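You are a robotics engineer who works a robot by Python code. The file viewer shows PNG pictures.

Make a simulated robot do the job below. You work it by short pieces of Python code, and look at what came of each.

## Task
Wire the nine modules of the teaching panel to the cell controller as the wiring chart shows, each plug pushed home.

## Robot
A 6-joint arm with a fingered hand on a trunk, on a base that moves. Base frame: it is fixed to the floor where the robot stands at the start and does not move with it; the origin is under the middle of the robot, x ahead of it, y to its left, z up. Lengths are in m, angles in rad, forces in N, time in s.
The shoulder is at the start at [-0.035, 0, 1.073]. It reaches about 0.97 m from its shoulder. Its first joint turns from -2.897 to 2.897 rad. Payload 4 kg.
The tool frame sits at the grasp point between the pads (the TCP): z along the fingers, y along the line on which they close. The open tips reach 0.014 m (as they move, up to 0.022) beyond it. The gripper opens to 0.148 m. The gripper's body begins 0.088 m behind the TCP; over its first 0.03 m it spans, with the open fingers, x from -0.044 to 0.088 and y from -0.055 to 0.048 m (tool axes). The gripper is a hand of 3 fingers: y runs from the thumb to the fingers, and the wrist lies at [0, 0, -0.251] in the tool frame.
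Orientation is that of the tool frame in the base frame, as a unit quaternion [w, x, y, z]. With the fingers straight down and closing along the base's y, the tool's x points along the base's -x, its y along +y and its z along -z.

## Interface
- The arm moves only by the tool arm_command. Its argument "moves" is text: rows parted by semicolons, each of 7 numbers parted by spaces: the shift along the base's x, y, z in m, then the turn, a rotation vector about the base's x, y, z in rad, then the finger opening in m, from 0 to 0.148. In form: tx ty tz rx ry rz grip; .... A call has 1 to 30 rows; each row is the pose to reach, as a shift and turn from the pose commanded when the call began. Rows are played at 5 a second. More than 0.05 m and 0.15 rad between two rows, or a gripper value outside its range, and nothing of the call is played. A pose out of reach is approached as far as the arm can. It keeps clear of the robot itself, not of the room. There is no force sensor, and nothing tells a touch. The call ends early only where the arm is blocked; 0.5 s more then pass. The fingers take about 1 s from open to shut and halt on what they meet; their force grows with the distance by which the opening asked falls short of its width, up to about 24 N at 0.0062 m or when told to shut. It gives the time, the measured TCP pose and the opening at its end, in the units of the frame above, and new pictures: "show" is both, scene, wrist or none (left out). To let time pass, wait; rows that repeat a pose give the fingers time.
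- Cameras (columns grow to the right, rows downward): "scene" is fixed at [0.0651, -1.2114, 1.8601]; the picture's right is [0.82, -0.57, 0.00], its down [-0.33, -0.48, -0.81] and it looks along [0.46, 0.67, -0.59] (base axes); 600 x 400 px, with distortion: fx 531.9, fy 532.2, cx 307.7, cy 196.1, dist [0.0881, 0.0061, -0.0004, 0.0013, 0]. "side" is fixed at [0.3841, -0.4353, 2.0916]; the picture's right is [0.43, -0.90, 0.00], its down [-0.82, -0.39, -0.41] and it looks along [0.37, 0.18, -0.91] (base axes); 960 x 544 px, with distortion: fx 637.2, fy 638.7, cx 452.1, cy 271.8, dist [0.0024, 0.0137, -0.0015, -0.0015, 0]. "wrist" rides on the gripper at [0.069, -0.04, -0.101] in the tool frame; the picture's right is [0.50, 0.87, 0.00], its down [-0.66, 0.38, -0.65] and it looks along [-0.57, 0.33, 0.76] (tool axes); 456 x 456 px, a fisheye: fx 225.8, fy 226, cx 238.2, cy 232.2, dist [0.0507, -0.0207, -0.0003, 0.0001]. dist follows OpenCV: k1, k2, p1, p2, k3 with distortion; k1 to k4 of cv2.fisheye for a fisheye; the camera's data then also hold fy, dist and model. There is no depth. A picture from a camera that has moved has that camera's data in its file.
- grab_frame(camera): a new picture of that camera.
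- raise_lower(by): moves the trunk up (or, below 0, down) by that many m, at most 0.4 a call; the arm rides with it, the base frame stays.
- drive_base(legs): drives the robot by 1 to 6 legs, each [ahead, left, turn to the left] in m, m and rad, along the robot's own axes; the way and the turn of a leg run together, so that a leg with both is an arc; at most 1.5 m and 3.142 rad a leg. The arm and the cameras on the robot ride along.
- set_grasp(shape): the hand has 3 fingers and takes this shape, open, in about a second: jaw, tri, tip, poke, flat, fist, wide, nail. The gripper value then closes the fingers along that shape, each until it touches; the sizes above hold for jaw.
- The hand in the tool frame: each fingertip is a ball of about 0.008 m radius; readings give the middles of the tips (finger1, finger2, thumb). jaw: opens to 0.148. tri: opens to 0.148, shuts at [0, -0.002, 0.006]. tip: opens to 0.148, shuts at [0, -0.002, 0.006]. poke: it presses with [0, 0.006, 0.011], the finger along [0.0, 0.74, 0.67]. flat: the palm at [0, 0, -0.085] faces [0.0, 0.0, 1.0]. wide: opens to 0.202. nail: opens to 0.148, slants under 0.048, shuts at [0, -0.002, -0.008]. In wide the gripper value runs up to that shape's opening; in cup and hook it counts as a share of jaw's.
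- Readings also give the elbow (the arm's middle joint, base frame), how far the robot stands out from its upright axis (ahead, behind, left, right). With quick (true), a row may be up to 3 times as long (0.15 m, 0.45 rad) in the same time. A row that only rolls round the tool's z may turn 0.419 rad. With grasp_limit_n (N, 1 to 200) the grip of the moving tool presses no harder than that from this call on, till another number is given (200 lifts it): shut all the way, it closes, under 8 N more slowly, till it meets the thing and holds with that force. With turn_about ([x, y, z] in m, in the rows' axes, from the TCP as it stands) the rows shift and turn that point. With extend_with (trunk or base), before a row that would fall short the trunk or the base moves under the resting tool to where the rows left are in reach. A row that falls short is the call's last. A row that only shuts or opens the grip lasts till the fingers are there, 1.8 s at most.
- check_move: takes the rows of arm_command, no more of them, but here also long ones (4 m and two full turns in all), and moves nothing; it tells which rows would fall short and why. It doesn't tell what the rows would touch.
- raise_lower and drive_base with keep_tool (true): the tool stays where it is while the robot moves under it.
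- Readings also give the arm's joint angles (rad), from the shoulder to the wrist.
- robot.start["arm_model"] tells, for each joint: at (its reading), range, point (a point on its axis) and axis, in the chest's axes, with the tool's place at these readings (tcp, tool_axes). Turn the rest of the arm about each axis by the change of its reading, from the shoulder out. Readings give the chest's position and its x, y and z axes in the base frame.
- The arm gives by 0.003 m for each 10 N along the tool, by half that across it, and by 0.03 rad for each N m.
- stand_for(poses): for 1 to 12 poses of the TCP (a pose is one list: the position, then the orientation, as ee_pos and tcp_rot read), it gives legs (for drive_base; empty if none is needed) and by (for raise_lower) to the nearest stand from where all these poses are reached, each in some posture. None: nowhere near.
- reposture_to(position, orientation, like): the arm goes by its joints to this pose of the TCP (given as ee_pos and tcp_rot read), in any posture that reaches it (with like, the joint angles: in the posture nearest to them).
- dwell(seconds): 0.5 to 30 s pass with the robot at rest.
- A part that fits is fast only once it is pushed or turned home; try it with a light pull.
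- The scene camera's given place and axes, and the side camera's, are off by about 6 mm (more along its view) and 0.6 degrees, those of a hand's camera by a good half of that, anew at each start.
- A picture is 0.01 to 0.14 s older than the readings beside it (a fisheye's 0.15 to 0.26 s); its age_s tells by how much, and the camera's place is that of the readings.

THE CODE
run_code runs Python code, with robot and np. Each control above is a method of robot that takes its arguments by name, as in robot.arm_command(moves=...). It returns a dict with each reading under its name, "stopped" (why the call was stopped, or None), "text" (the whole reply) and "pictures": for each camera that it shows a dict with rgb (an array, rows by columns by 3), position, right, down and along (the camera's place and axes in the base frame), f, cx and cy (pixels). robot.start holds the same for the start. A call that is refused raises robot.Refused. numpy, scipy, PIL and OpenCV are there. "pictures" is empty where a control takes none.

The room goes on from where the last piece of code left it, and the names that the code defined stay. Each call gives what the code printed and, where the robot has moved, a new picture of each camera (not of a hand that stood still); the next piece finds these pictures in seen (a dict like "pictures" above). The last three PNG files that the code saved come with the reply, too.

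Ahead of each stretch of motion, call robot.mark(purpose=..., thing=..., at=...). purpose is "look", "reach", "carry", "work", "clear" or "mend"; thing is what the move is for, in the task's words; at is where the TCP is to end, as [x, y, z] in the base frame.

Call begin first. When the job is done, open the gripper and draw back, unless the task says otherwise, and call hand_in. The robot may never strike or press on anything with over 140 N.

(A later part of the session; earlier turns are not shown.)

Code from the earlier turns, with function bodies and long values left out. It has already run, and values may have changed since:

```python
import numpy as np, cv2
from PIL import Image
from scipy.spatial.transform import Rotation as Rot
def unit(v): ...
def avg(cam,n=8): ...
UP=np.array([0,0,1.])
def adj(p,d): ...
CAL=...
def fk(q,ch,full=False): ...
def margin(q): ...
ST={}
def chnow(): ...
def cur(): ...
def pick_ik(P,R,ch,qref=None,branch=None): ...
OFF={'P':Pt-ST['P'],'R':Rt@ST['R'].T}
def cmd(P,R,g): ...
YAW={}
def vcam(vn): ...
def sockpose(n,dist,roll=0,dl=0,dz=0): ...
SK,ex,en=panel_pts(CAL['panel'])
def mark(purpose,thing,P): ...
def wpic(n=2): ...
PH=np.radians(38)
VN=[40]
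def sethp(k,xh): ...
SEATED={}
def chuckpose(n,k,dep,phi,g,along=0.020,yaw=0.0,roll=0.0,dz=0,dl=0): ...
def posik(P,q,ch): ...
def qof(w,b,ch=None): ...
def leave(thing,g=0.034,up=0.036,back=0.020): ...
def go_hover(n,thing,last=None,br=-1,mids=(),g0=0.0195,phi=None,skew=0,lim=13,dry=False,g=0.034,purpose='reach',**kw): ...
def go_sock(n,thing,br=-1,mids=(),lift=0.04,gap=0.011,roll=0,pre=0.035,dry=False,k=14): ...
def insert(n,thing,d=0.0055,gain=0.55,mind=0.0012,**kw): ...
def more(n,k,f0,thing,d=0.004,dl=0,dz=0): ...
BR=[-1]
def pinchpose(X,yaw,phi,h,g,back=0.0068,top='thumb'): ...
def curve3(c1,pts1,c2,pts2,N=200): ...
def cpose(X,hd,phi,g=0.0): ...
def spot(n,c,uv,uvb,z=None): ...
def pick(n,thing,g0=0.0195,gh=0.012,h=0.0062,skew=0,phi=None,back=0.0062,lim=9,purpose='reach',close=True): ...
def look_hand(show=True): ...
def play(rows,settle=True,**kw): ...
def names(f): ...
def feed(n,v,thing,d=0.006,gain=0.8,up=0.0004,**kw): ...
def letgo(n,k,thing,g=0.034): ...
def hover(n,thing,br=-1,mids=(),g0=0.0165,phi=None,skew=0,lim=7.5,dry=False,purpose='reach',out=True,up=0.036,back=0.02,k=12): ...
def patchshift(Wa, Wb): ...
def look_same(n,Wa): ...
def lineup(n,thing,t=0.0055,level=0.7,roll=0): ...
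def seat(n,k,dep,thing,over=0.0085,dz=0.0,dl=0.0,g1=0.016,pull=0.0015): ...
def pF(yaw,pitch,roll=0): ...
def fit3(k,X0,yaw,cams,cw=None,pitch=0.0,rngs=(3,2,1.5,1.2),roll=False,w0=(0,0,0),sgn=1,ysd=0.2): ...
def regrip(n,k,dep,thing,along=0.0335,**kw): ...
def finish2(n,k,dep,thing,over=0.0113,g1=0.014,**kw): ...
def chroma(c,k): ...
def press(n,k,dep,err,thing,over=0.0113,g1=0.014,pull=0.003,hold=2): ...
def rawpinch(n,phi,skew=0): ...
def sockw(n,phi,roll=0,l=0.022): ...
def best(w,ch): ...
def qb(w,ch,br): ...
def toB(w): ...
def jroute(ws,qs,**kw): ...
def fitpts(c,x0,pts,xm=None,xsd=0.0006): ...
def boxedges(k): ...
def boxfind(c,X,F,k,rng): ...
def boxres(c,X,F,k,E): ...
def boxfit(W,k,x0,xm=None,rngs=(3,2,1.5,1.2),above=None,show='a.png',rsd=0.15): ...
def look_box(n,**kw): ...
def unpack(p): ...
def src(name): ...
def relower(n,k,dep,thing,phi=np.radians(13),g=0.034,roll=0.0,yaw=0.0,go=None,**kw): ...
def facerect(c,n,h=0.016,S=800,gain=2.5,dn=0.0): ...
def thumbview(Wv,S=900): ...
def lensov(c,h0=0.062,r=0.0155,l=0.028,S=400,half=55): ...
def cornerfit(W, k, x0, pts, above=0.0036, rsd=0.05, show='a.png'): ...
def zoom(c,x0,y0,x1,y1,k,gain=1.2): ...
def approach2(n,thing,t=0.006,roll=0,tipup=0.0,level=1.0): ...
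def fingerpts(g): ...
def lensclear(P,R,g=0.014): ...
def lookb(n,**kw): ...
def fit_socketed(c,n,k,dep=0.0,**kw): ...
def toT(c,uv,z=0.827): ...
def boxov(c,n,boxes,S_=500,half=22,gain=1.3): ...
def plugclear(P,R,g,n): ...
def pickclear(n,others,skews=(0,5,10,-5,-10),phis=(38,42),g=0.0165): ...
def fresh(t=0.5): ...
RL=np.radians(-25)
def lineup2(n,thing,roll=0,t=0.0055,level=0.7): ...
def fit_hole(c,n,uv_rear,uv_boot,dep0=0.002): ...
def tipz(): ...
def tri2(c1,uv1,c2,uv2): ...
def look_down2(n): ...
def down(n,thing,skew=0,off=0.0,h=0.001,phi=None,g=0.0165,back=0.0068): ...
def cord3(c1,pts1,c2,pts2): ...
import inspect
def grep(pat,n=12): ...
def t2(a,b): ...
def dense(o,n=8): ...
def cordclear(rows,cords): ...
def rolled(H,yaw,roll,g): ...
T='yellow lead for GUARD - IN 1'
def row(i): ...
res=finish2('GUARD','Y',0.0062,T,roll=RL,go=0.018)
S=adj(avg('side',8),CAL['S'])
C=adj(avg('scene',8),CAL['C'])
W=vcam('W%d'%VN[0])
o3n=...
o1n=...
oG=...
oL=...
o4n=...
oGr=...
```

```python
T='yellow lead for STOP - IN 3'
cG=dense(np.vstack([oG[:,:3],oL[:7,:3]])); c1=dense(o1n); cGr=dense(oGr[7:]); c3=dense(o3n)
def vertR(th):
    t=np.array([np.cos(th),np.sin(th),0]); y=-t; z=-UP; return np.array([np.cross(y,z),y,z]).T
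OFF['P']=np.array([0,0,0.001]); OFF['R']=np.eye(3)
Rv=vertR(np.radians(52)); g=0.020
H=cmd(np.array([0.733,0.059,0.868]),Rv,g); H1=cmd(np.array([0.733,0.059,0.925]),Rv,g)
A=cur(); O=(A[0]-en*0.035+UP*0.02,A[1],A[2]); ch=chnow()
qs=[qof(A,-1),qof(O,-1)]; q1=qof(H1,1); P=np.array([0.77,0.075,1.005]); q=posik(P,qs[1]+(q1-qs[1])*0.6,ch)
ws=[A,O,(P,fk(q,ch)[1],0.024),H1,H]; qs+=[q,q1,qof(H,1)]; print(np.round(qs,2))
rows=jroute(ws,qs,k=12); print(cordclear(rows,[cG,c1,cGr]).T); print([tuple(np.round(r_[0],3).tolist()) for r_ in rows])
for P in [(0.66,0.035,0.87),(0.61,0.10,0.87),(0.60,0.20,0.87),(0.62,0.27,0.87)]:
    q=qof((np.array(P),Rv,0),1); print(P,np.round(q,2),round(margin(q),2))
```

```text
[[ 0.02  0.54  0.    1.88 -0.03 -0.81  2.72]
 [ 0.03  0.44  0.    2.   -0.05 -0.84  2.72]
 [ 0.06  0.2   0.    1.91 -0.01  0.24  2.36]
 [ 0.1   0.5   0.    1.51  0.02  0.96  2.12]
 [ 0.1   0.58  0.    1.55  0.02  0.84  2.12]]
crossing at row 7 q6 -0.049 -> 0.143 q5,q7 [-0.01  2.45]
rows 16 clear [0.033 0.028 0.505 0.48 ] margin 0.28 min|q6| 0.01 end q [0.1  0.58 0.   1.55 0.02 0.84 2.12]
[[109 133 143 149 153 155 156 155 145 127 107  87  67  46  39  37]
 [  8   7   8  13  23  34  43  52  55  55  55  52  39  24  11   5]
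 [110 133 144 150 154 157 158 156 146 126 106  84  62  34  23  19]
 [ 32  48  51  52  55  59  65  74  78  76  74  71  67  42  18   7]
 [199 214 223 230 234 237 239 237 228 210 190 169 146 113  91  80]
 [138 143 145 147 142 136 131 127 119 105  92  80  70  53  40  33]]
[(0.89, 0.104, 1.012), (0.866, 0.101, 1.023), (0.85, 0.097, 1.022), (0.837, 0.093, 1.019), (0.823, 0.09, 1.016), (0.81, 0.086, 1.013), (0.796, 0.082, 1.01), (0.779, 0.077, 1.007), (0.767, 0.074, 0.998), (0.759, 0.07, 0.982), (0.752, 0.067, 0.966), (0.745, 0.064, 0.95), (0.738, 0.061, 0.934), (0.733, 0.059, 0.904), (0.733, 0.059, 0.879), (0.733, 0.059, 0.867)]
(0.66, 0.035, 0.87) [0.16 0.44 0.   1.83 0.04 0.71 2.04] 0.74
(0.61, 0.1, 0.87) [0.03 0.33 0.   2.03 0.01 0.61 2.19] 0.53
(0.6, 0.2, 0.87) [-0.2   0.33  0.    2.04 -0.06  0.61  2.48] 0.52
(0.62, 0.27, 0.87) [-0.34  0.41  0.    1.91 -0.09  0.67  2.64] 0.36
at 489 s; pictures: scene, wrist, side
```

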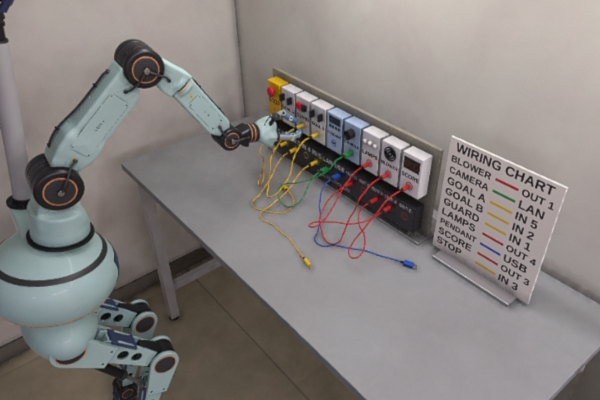

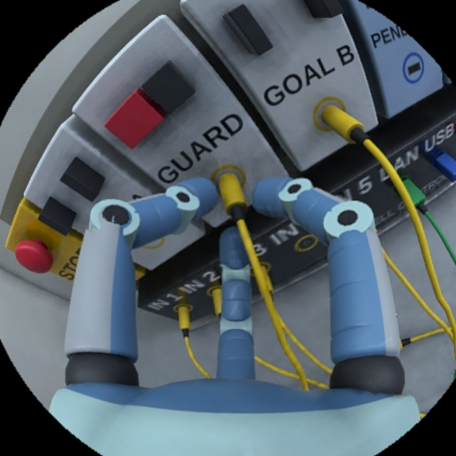

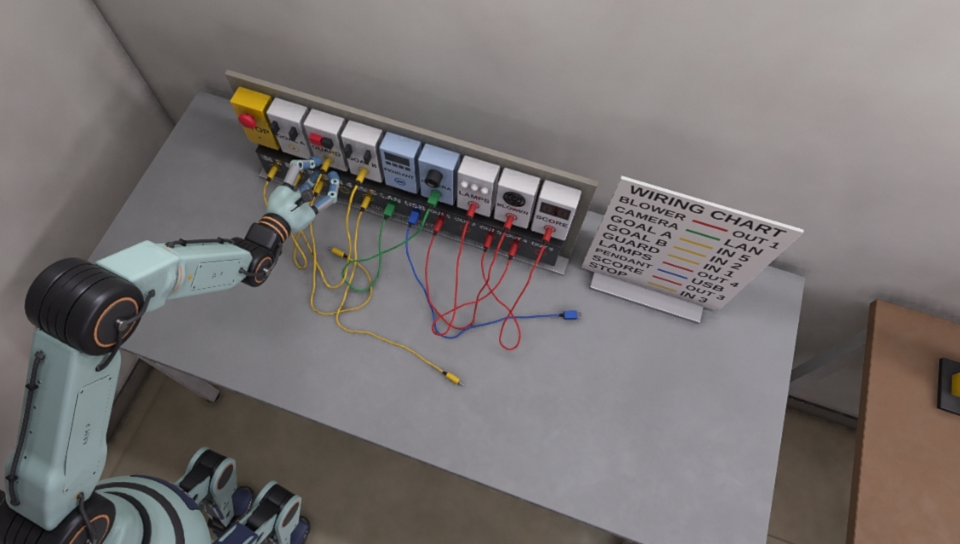

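```python
mark('reach',T+' (its cord, to draw the plug out from under the other leads)',H[0]); play(rows,grasp_limit_n=4); fresh()
W=wpic(); Image.fromarray(zoom(W,110,90,370,330,4,gain=1.3)).save('a.png')
S=adj(avg('side',8),CAL['S']); Image.fromarray(zoom(S,270,210,390,335,7)).save('b.png')
print(W.keys())
```

```text
t 492.3 err [-0.1 -1.3 -2. ] [0. 0. 1.] gap 0.0196 tips [[14.2, 8.9, 6.2], [-14.8, 8.6, 5.8], [-0.4, -18.2, 5.6]] q [0.1, 0.59, 0.0, 1.54, 0.02, 0.84, 2.12]
dict_keys(['position', 'right', 'down', 'along', 'f', 'cx', 'cy', 'fy', 'dist', 'model', 'age_s', 'rgb'])
at 493 s; pictures: scene, wrist, side, a.png, b.png
```

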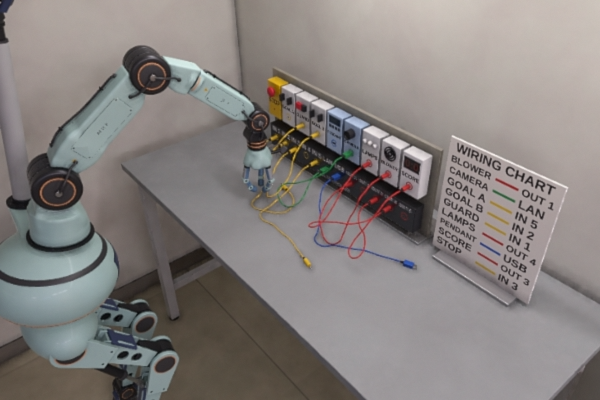

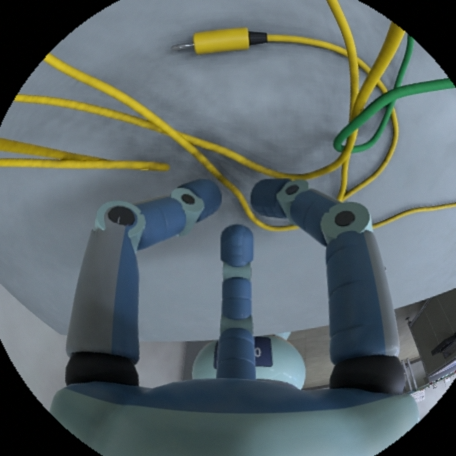

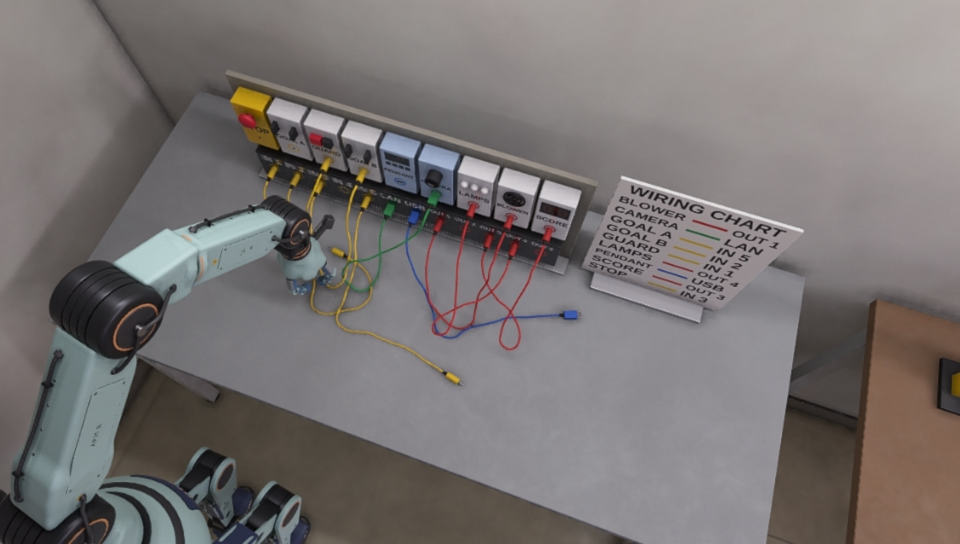

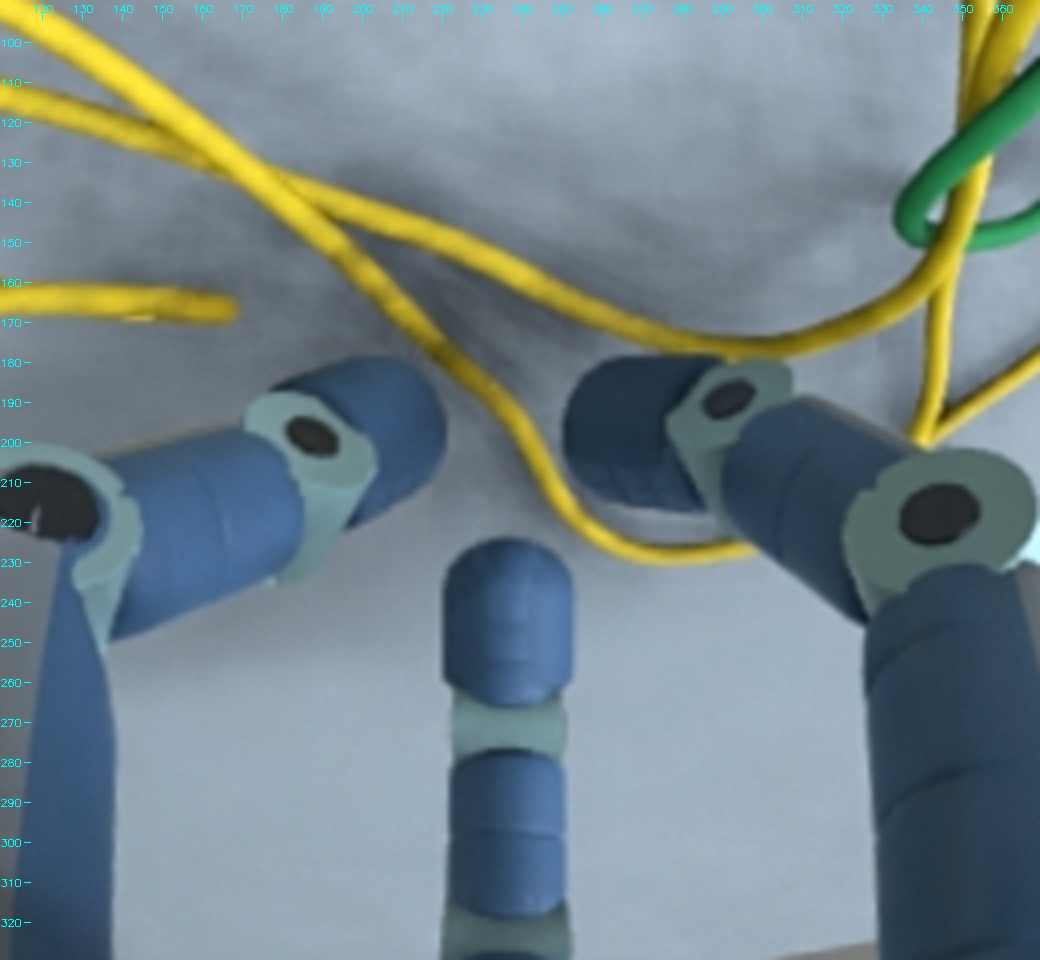

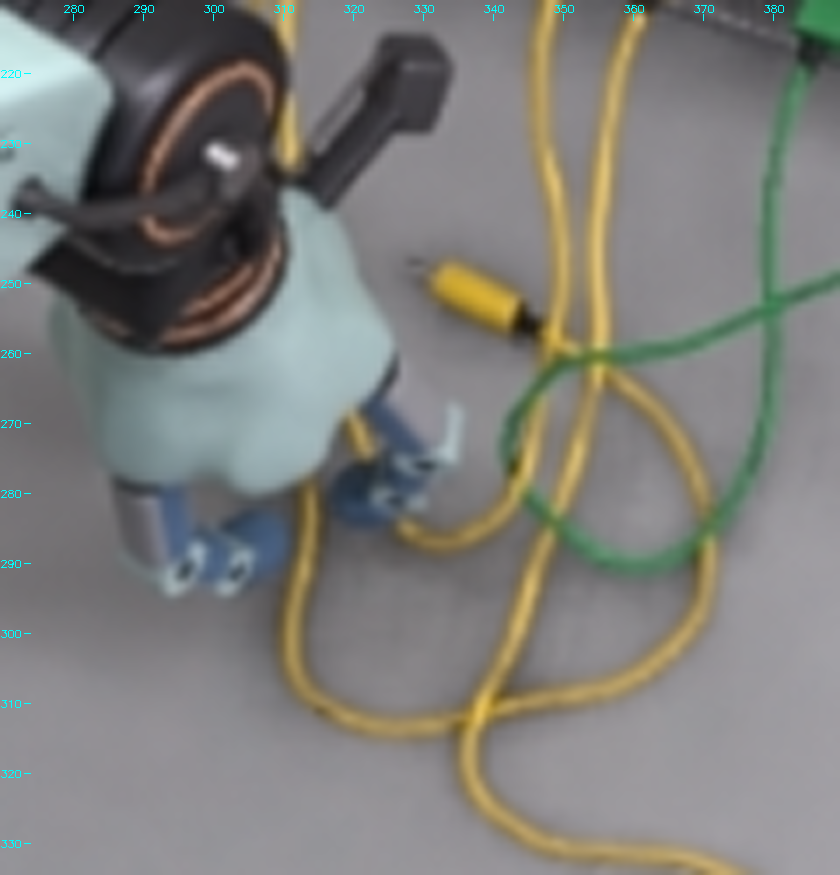

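```python
p3=[(140,108),(165,126),(193,149),(211,170),(227,185),(239,197),(246,211),(257,223),(275,228.5),(297,226)]
p1=[(150,124),(190,138),(220,148),(250,163),(275,174),(300,177),(325,171),(343,160),(350,140)]
s3=[(310.5,225),(313,243),(314.5,262),(314,280),(312,293),(311,302),(313,308.5),(319,312),(327,313.5),(338,311.5)]
c3_=[(280,159),(274,171),(268,182),(262,190),(256,197),(251.5,202),(252,206),(256,209),(263,210)]
s1=[(307,245),(316,262),(322,275),(327,284),(333,286.5),(340,284),(345,274)]
c1_=[(270,160),(270,172),(268,184),(266.5,193),(269,196.5),(275,193),(281,187)]
print(np.hstack([cord3(W,p3,S,s3),cord3(W,p3,C,c3_)])); print(np.hstack([cord3(W,p1,S,s1),cord3(W,p1,C,c1_)]))
print(W['position'], ST['r']['ee_pos'], tipz())
# width of the cord in the wrist picture gives the range too
im=np.asarray(W['rgb'],float); yel=(im[...,0]+im[...,1])/2-im[...,2]
from scipy.ndimage import map_coordinates
def width(p,q):
    p=np.array(p,float); t=unit(np.r_[np.array(q)-p,0])[:2]; nn=np.array([-t[1],t[0]]); s=np.arange(-9,9,0.1); out=[]
    for a in (-2,0,2):
        v=map_coordinates(yel,[p[1]+a*t[1]+s*nn[1],p[0]+a*t[0]+s*nn[0]],order=1); b=min(v[:8].mean(),v[-8:].mean()); out.append((v>(v.max()+b)/2).sum()*0.1)
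    return np.mean(out)
for p,q in zip(p3[:-1],p3[1:]): print(p,round(width(p,q),2))
print('ref on table',width((300,40),(320,44)))
```

```text
[[0.803 0.096 0.862 0.1   0.803 0.101 0.851 0.1  ]
 [0.79  0.089 0.855 0.1   0.788 0.092 0.844 0.1  ]
 [0.774 0.078 0.852 0.1   0.771 0.08  0.842 0.1  ]
 [0.762 0.07  0.857 0.1   0.75  0.075 0.83  0.   ]
 [0.748 0.064 0.85  0.1   0.738 0.066 0.831 0.1  ]
 [0.737 0.058 0.847 0.1   0.727 0.059 0.831 0.1  ]
 [0.737 0.054 0.863 0.1   0.706 0.056 0.82  0.2  ]
 [0.711 0.049 0.843 0.    0.694 0.049 0.821 0.3  ]
 [0.686 0.034 0.822 0.2   0.703 0.036 0.841 0.   ]
 [0.687 0.015 0.823 0.2   0.733 0.027 0.876 0.   ]]
[[ 0.792  0.099  0.848  0.2    0.793  0.097  0.852  0.1  ]
 [ 0.779  0.08   0.845  0.1    0.778  0.081  0.842  0.   ]
 [ 0.768  0.065  0.839  0.1    0.765  0.066  0.831  0.1  ]
 [ 0.755  0.049  0.838  0.1    0.753  0.049  0.832  0.1  ]
 [ 0.745  0.034  0.837  0.1    0.747  0.034  0.84   0.1  ]
 [ 0.744  0.018  0.842  0.2    0.743  0.018  0.841  0.   ]
 [ 0.751  0.005  0.85   0.1    0.752  0.006  0.853  0.1  ]
 [ 0.763 -0.     0.863  0.1    0.764  0.     0.864  0.1  ]
 [ 0.775 -0.002  0.865  1.4    0.777  0.001  0.871  0.   ]]
[0.812  0.0481 0.9684] [0.7327, 0.0578, 0.8655] [0.8593, 0.8597, 0.8599]
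(140, 108) 8.2
(165, 126) 10.33
(193, 149) 10.63
(211, 170) 6.33
(227, 185) 5.9
(239, 197) 5.47
(246, 211) 5.57
(257, 223) 5.23
(275, 228.5) 4.43
ref on table 6.066666666666666
at 493 s; pictures: none, as the robot has not moved
```

```python
OFF['P']=np.array(ST['r']['ee_pos'])-ST['P']; print(OFF['P'])
Rv=vertR(np.radians(56)); cen=np.array([0.7382,0.0676,0.8338])
rows=[cmd(cen+UP*h,Rv,0.017) for h in (0.022,0.010,0.003,0.0)]
mark('reach',T+' (its cord, to draw the plug out from under the other leads)',rows[-1][0]); play(rows); fresh(); print(tipz())
W=wpic(); Image.fromarray(zoom(W,140,110,340,290,5,gain=1.4)).save('a.png')
```

```text
[-0.0003 -0.0012 -0.0015]
t 493.8 err [ 1.3 -0.9 -0.2] [-1. -2. -3.] gap 0.0176 tips [[14.2, 8.5, 5.3], [-14.6, 7.9, 6.6], [0.3, -17.3, 6.1]] q [0.08, 0.65, 0.0, 1.53, 0.02, 0.79, 2.07]
[0.8299, 0.8286, 0.8291]
at 494 s; pictures: scene, wrist, side, a.png
```

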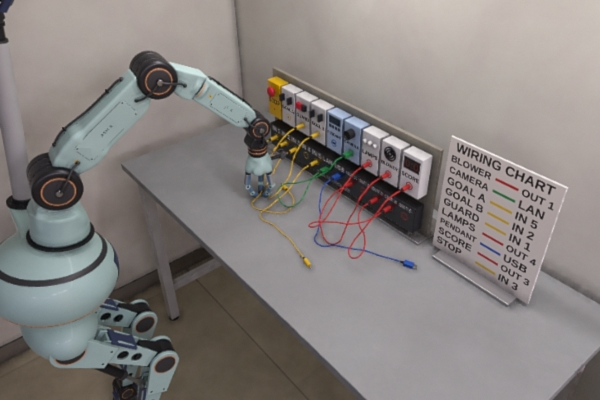

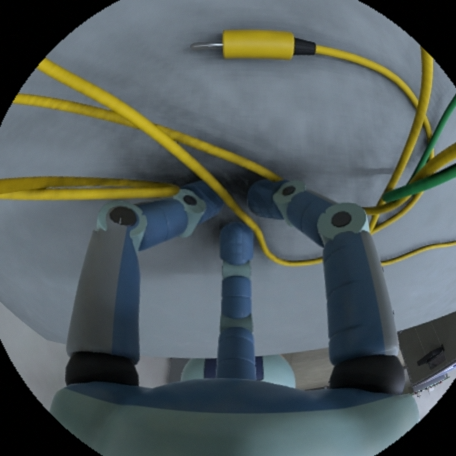

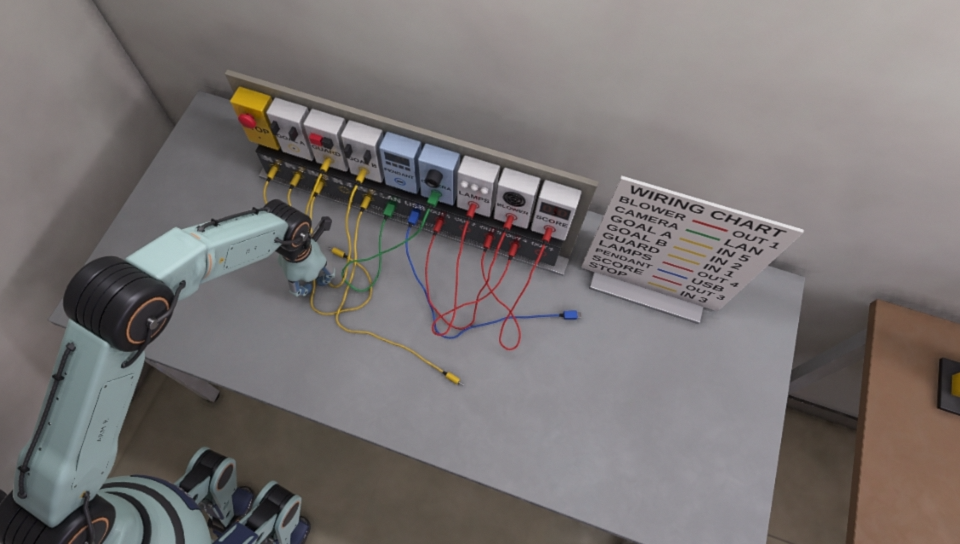

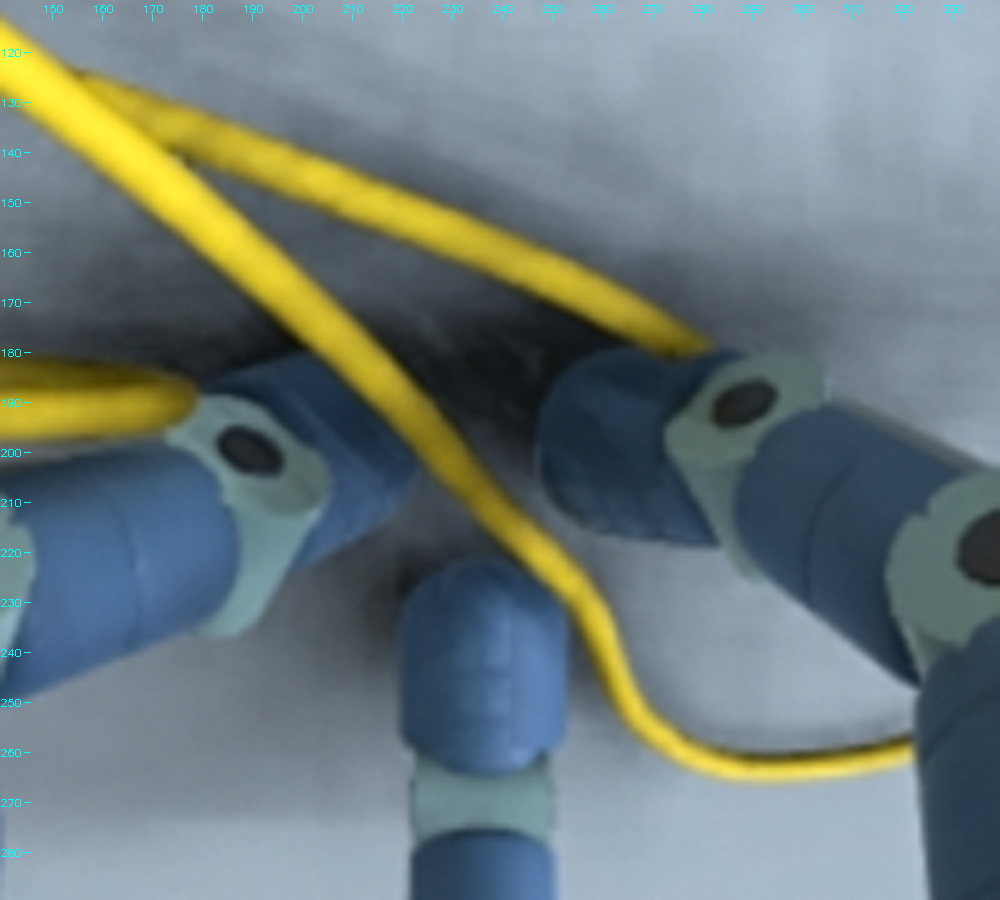

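```python
A=cur(); mark('work',T+' (draw its plug out from under the other leads)',A[0]+UP*0.025)
play([(A[0]-UP*0.0008,A[1],0.0)],grasp_limit_n=4)
robot.grab_frame(camera='wrist'); W=wpic(); i1=zoom(W,180,160,300,270,5,gain=1.6)
d=np.array([-0.89,-0.45,0])
play([(A[0]+UP*0.008+d*0.003,A[1],0.0),(A[0]+UP*0.02+d*0.015,A[1],0.0),(A[0]+UP*0.03+d*0.03,A[1],0.0)]); fresh()
W=wpic(); Image.fromarray(np.hstack([i1,zoom(W,180,160,300,270,5,gain=1.6)])).save('a.png')
```

```text
t 495.6 err [ 0.3 -1.3  3. ] [-1. -2. -3.] gap 0.0001 tips [[7.0, 3.7, 7.8], [-7.3, 4.0, 8.3], [-0.1, -6.1, 8.0]] q [0.08, 0.65, 0.0, 1.53, 0.02, 0.8, 2.07]
t 497.0 err [ 0.7 -0.6 -0.2] [ 1. -4. -3.] gap 0.0001 tips [[5.3, 2.2, 7.0], [-4.4, 2.9, 6.8], [0.0, -4.7, 6.9]] q [0.11, 0.55, 0.0, 1.64, 0.03, 0.79, 2.03]
at 498 s; pictures: scene, wrist, side, a.png
```

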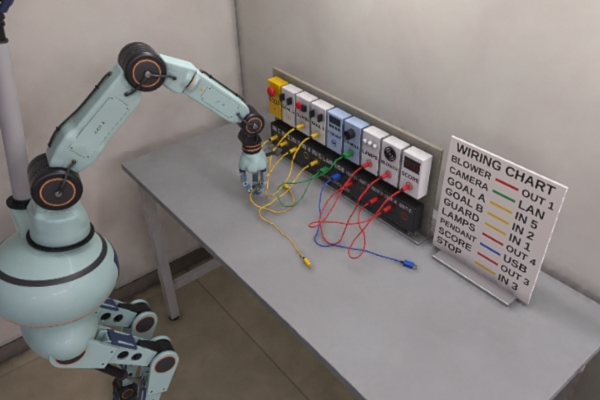

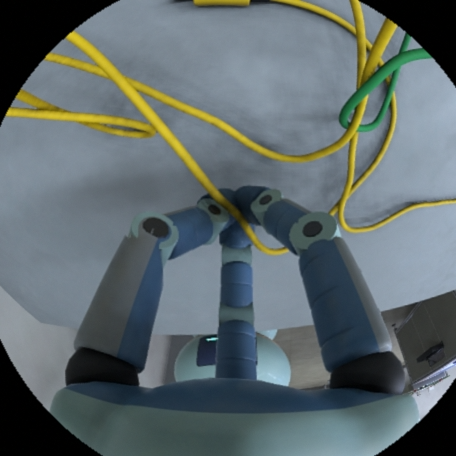

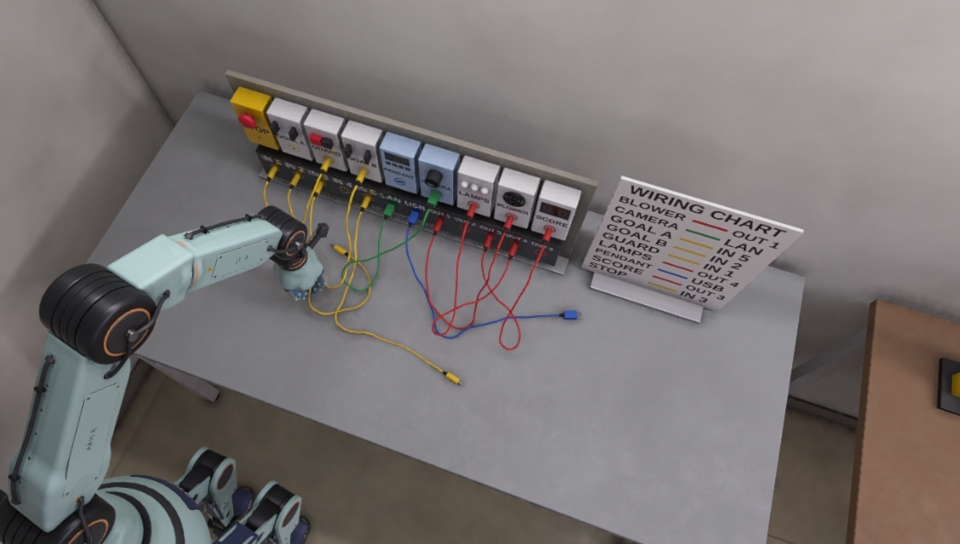

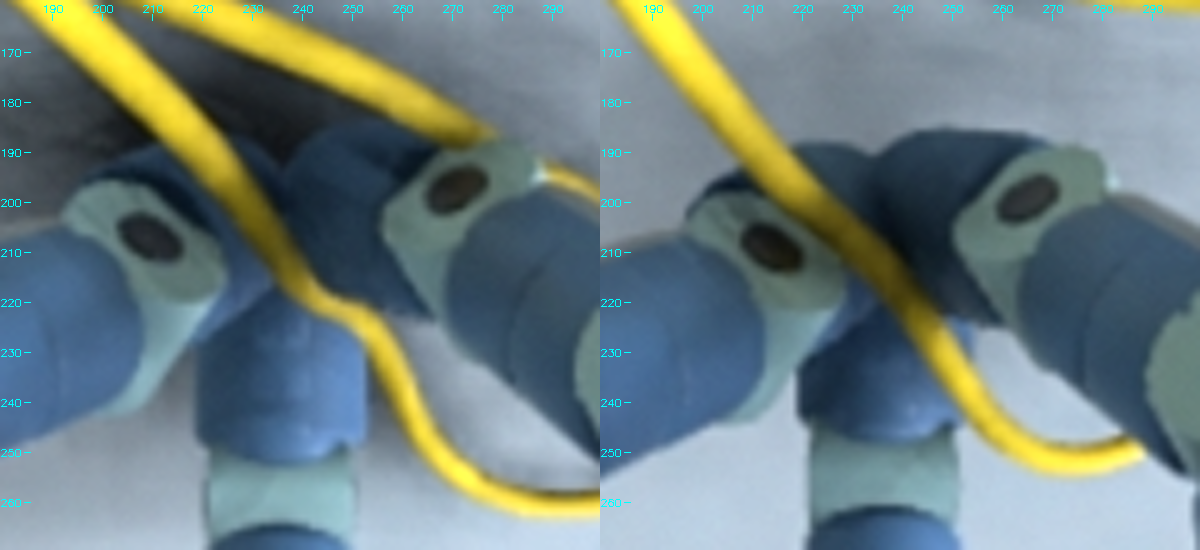

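```python
from scipy.interpolate import splprep,splev
def arc(pts,step=0.02,ease=True):
    pts=np.array(pts); tck,u=splprep(pts.T,s=0,k=min(3,len(pts)-1)); D=np.array(splev(np.linspace(0,1,200),tck)).T
    s=np.r_[0,np.cumsum(np.linalg.norm(np.diff(D,axis=0),axis=1))]; n=int(np.ceil(s[-1]/step)); t=np.linspace(0,s[-1],n+1)[1:]
    return [np.array([np.interp(x,s,D[:,i]) for i in range(3)]) for x in t]
Rv=ST['R'].copy()
P_=arc([ST['P'],(0.675,0.040,0.864),(0.645,0.055,0.862),(0.628,0.10,0.860),(0.622,0.14,0.860)],0.018)
rows=[(p,Rv,0.0) for p in P_]; mark('work',T+' (draw its plug out from under the other leads)',rows[-1][0]); play(rows); fresh()
S=adj(avg('side',8),CAL['S']); Image.fromarray(zoom(S,220,170,420,350,5)).save('b.png')
```

```text
t 500.6 err [ 0.2 -0.2  0.4] [-1. -2. -3.] gap 0.0001 tips [[6.4, 1.5, 6.6], [-4.4, 2.9, 6.8], [0.0, -4.7, 6.9]] q [-0.06, 0.37, 0.0, 1.99, -0.02, 0.61, 2.23]
at 502 s; pictures: scene, wrist, side, b.png
```

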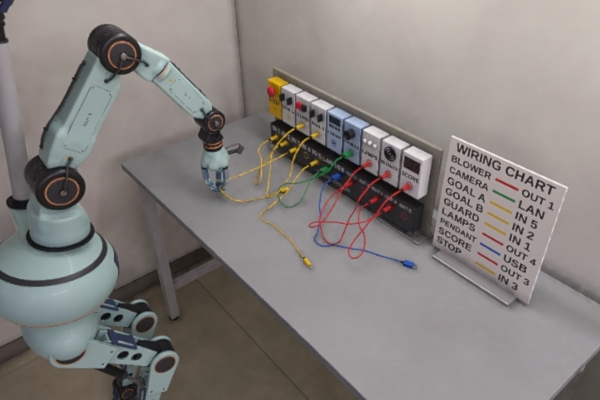

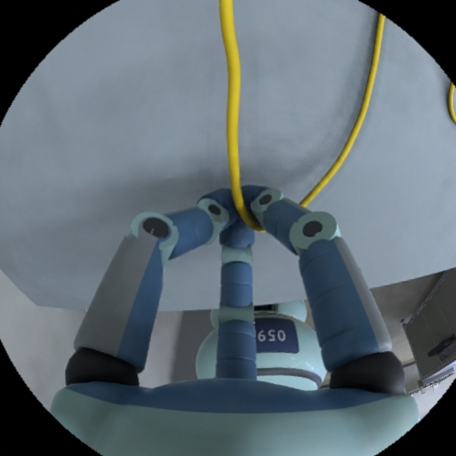

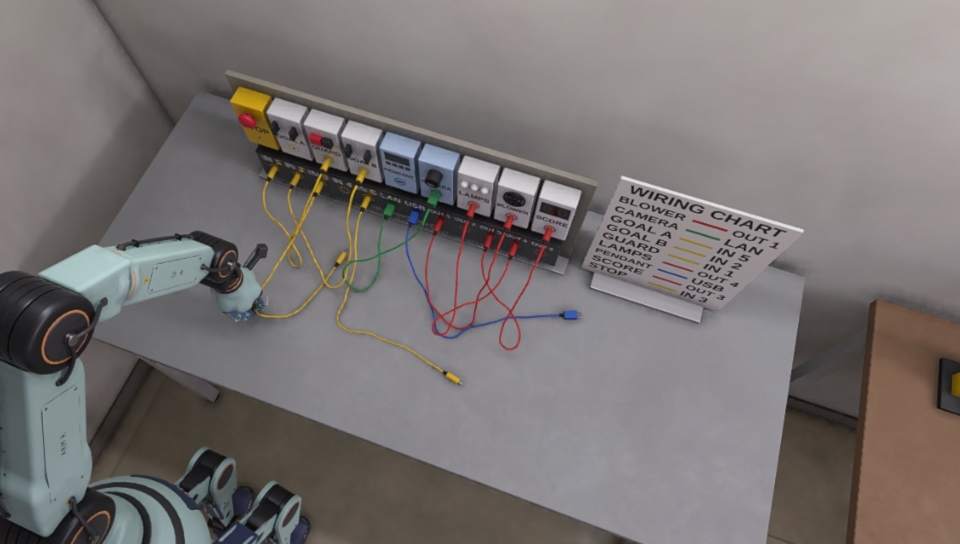

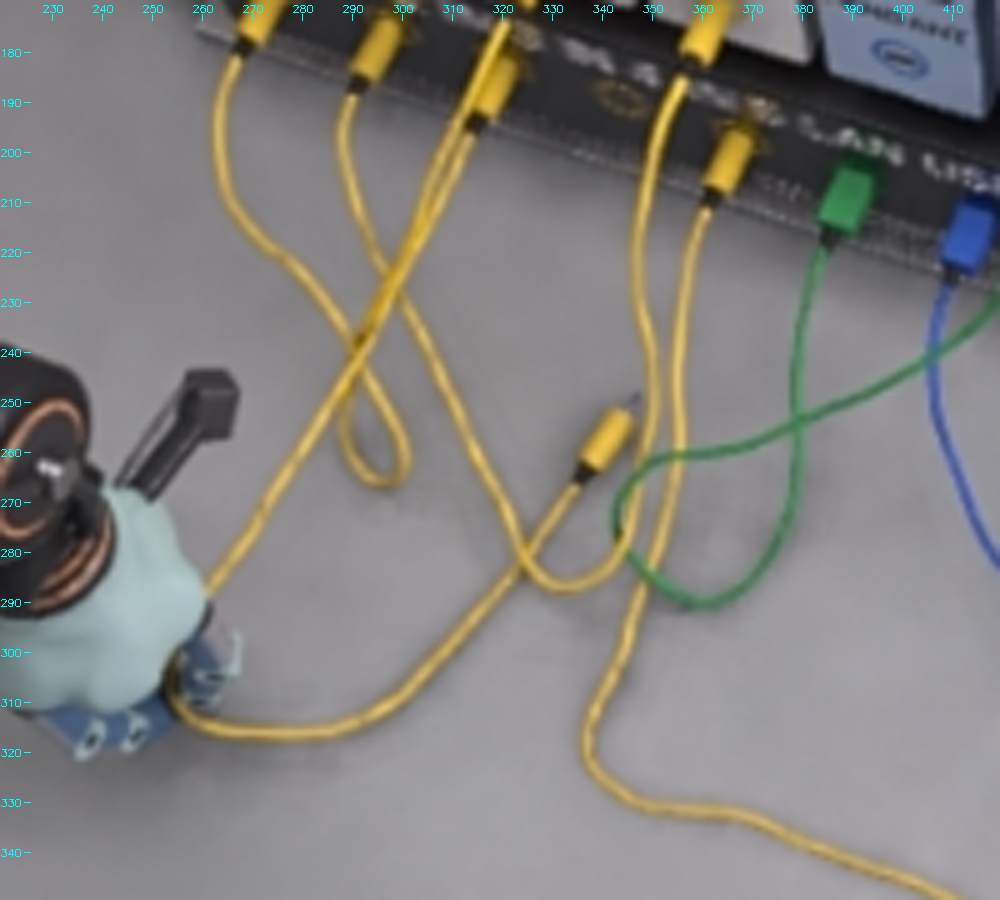

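```python
P_=arc([ST['P'],(0.60,0.168,0.860),(0.567,0.192,0.858)],0.014)
rows=[(p,Rv,0.0) for p in P_]; mark('work',T+' (draw its plug out from under the other leads)',rows[-1][0]); play(rows); fresh()
S=adj(avg('side',8),CAL['S']); Image.fromarray(zoom(S,190,170,400,350,5)).save('b.png')
```

```text
t 503.8 err [-0.7  0.5  1. ] [ 1. -4. -3.] gap 0.0001 tips [[4.4, 2.5, 7.1], [-4.4, 2.9, 6.8], [0.0, -4.7, 6.9]] q [-0.2, 0.3, 0.0, 2.16, -0.07, 0.52, 2.42]
at 505 s; pictures: scene, wrist, side, b.png
```

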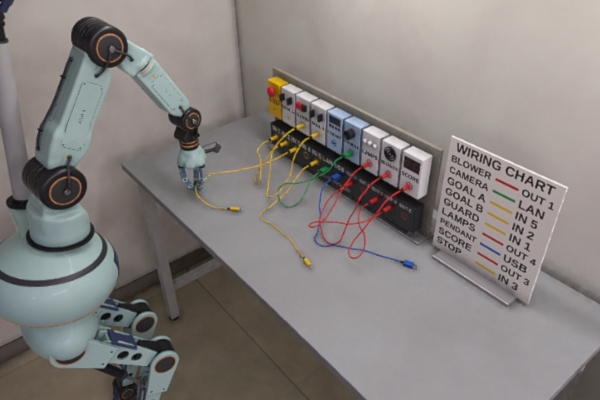

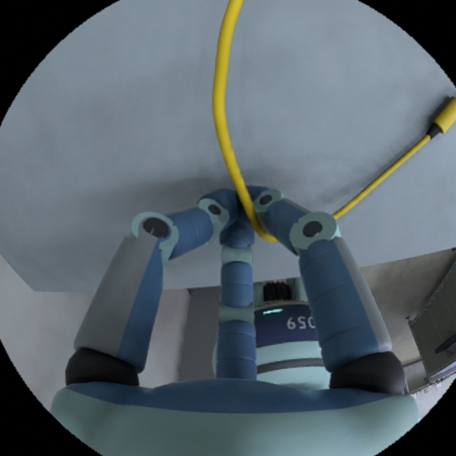

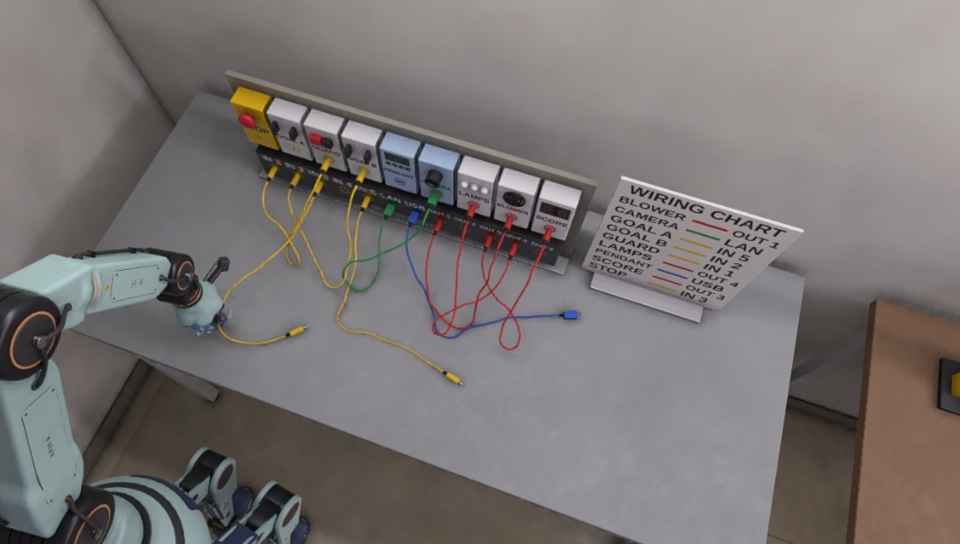

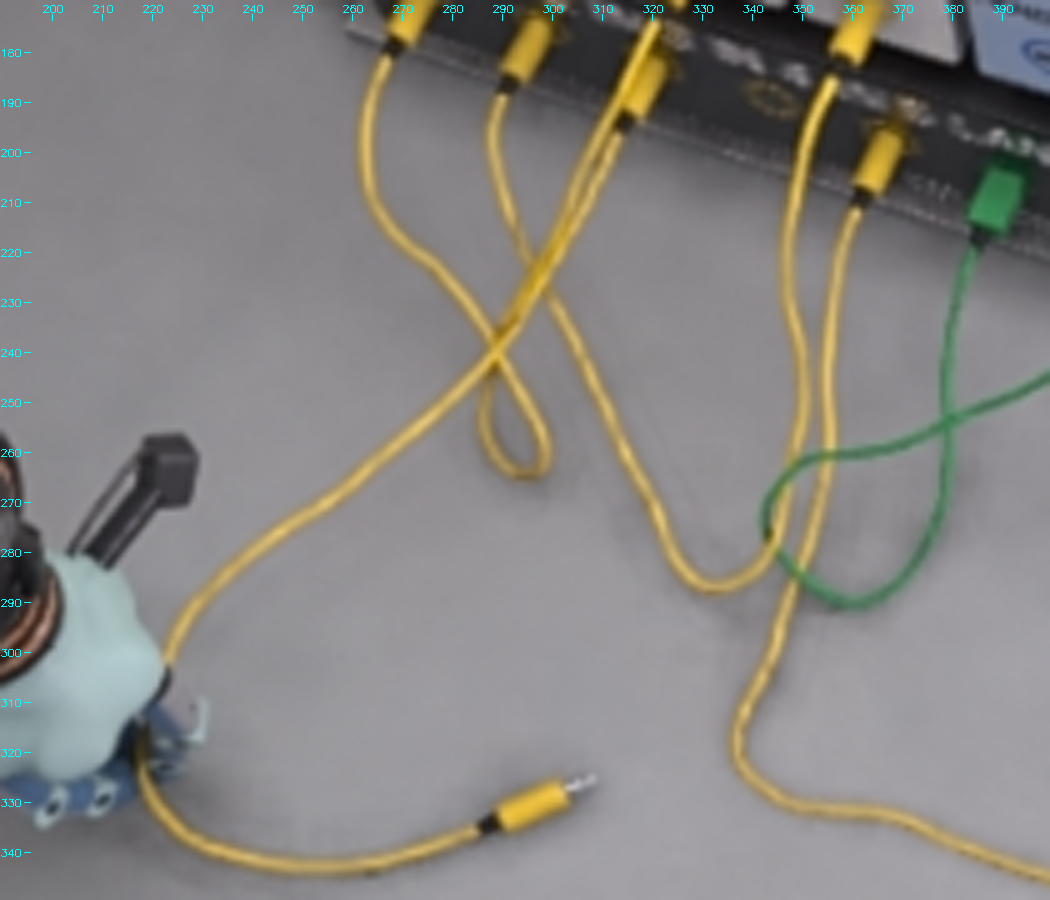

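```python
A=cur(); rows=[(A[0]-UP*0.012,Rv,0.0),(A[0]-UP*0.018,Rv,0.026),(A[0]-UP*0.016,Rv,0.03),(A[0]+UP*0.005,Rv,0.03),(A[0]+UP*0.03+[0.004,-0.01,0],Rv,0.028)]
mark('clear',T,rows[-1][0]); play(rows); fresh()
S=adj(avg('side',8),CAL['S']); Image.fromarray(zoom(S,190,170,400,350,5)).save('b.png')
```

```text
t 506.7 err [0.  0.7 0. ] [ 1. -2.  1.] gap 0.0283 tips [[19.6, 10.7, 5.9], [-18.9, 10.3, 5.9], [-0.8, -21.8, 6.1]] q [-0.18, 0.24, 0.0, 2.14, -0.05, 0.6, 2.38]
at 508 s; pictures: scene, wrist, side, b.png
```

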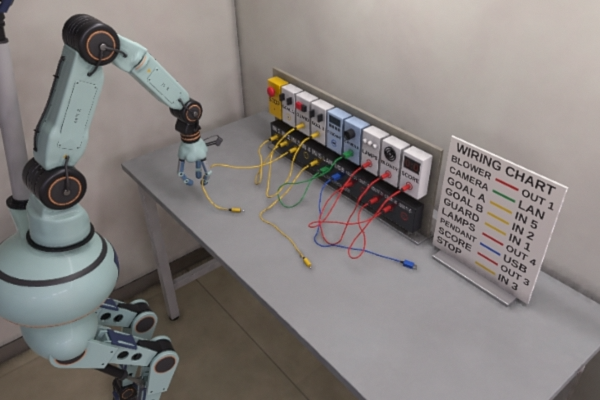

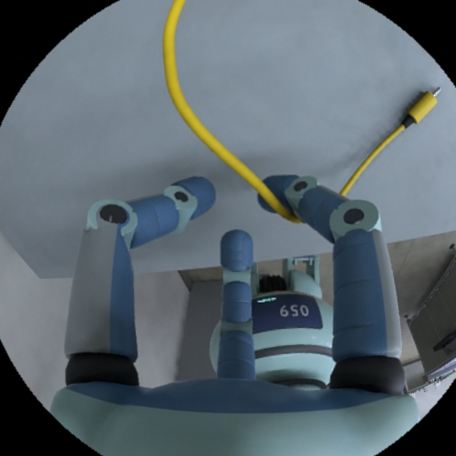

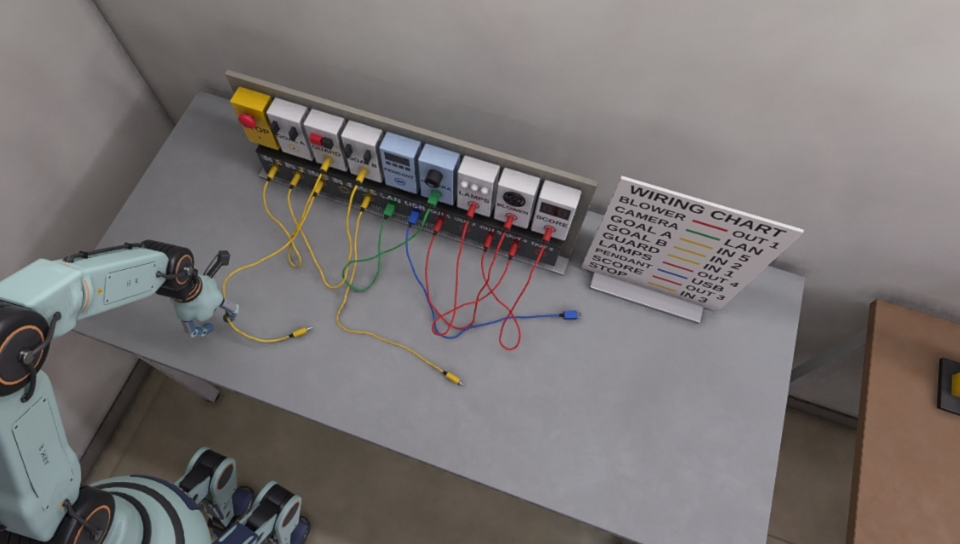

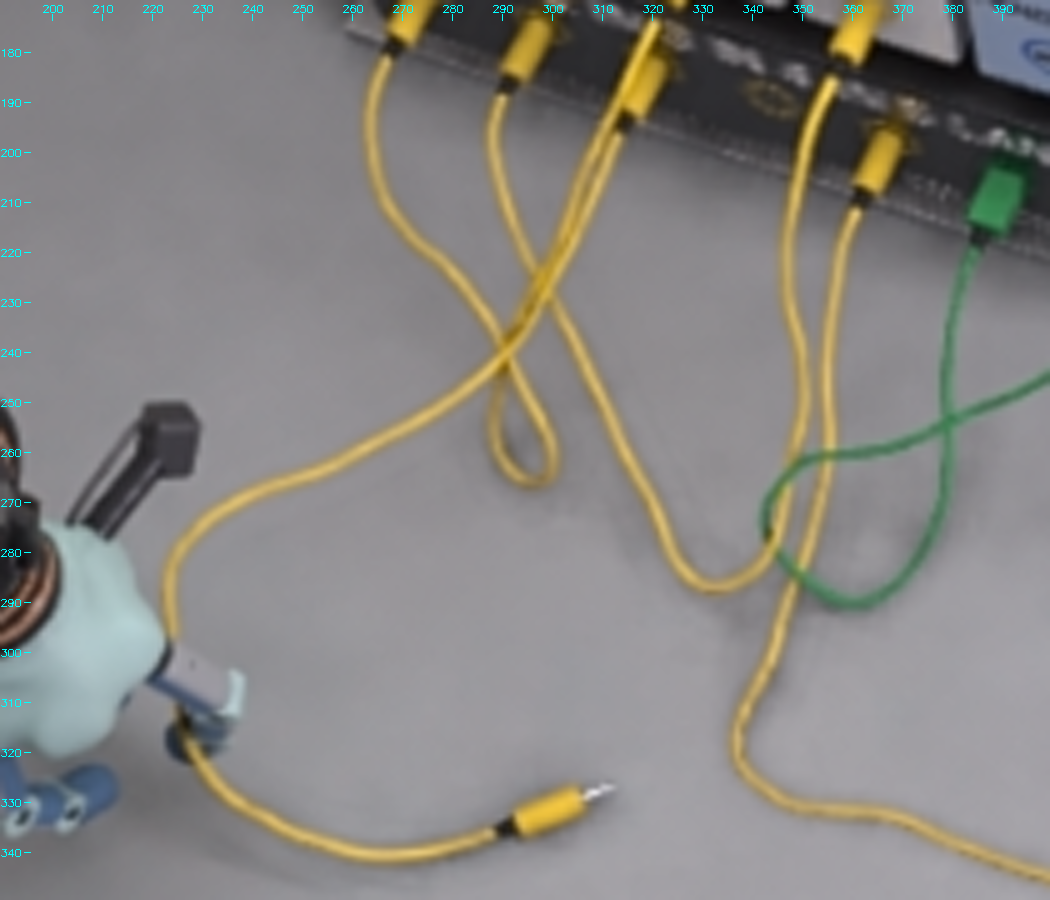

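```python
spot('Y3a',S,(299,331.7),(290.5,335.2))
A=cur(); dh=np.array([np.cos(np.radians(-62)),np.sin(np.radians(-62)),0]); ax=np.cross(-UP,dh)
B=(A[0]+dh*0.045+UP*0.012,Rot.from_rotvec(ax*np.radians(28)).as_matrix()@Rot.from_rotvec(UP*np.radians(-12)).as_matrix()@A[1],0.034)
print(np.round(B[1][:,2],2),np.round(qof(B,1),2))
for br in (1,-1):
    BR[0]=br; H=pinchpose(CAL['Y3a'],YAW['Y3a'],PH,0.003,0.0165); q=qof(H,br); print('pick',br,None if q is None else (np.round(q,2),round(margin(q),2)))
    x2=np.array([0,0.002,0.012,np.radians(38),0,0]); sethp('Y',x2)
    for ro in (-55,-45,55):
        P,R=sockpose('STOP',0.0,np.radians(ro)); q=qof((P,R,0),br); Bc=chuckpose('STOP','Y',0.007,np.radians(13),0.03,along=0.0335,roll=np.radians(ro)); q2=qof(Bc,br)
        print('  STOP',ro,None if q is None else (np.round(q,2),round(margin(q),2)),None if q2 is None else (np.round(q2,2),round(margin(q2),2)))
```

```text
Y3a [0.6296 0.0333 0.8271] yaw -40.4 moved mm [ 1.  -1.4] deg -0.3 n [71] med 0.48
[ 0.22 -0.41 -0.88] [-0.36  0.25  0.    2.2  -0.94  0.69 -2.77]
pick 1 (array([-0.17,  0.53,  0.  ,  2.44, -2.26,  0.92, -0.03]), np.float64(0.13))
  STOP -55 (array([-0.48,  0.64,  0.  ,  1.54, -1.78,  0.93, -1.95]), np.float64(1.02)) (array([-0.35,  0.6 ,  0.  ,  1.86, -2.62,  1.  , -1.28]), np.float64(0.24))
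  STOP -45 (array([-0.45,  0.59,  0.  ,  1.57, -1.73,  0.8 , -1.87]), np.float64(1.0)) (array([-0.33,  0.58,  0.  ,  1.87, -2.65,  0.95, -1.1 ]), np.float64(0.21))
  STOP 55 (array([0.02, 0.55, 0.  , 1.69, 2.04, 0.73, 1.76]), np.float64(0.82)) (array([-0.15,  0.57,  0.  ,  1.91,  2.98,  0.95,  1.02]), np.float64(-0.12))
pick -1 (array([-0.17,  0.53,  0.  ,  2.44,  0.89, -0.92,  3.11]), np.float64(-0.11))
  STOP -55 (array([-0.48,  0.64,  0.  ,  1.54,  1.36, -0.93,  1.2 ]), np.float64(1.02)) (array([-0.35,  0.6 ,  0.  ,  1.86,  0.52, -1.  ,  1.86]), np.float64(0.71))
  STOP -45 (array([-0.45,  0.59,  0.  ,  1.57,  1.41, -0.8 ,  1.27]), np.float64(1.0)) (array([-0.33,  0.58,  0.  ,  1.87,  0.49, -0.95,  2.05]), np.float64(0.7))
  STOP 55 (array([ 0.02,  0.55,  0.  ,  1.69, -1.1 , -0.73, -1.38]), np.float64(0.87)) (array([-0.15,  0.57,  0.  ,  1.91, -0.16, -0.95, -2.12]), np.float64(0.65))
at 508 s; pictures: none, as the robot has not moved
```

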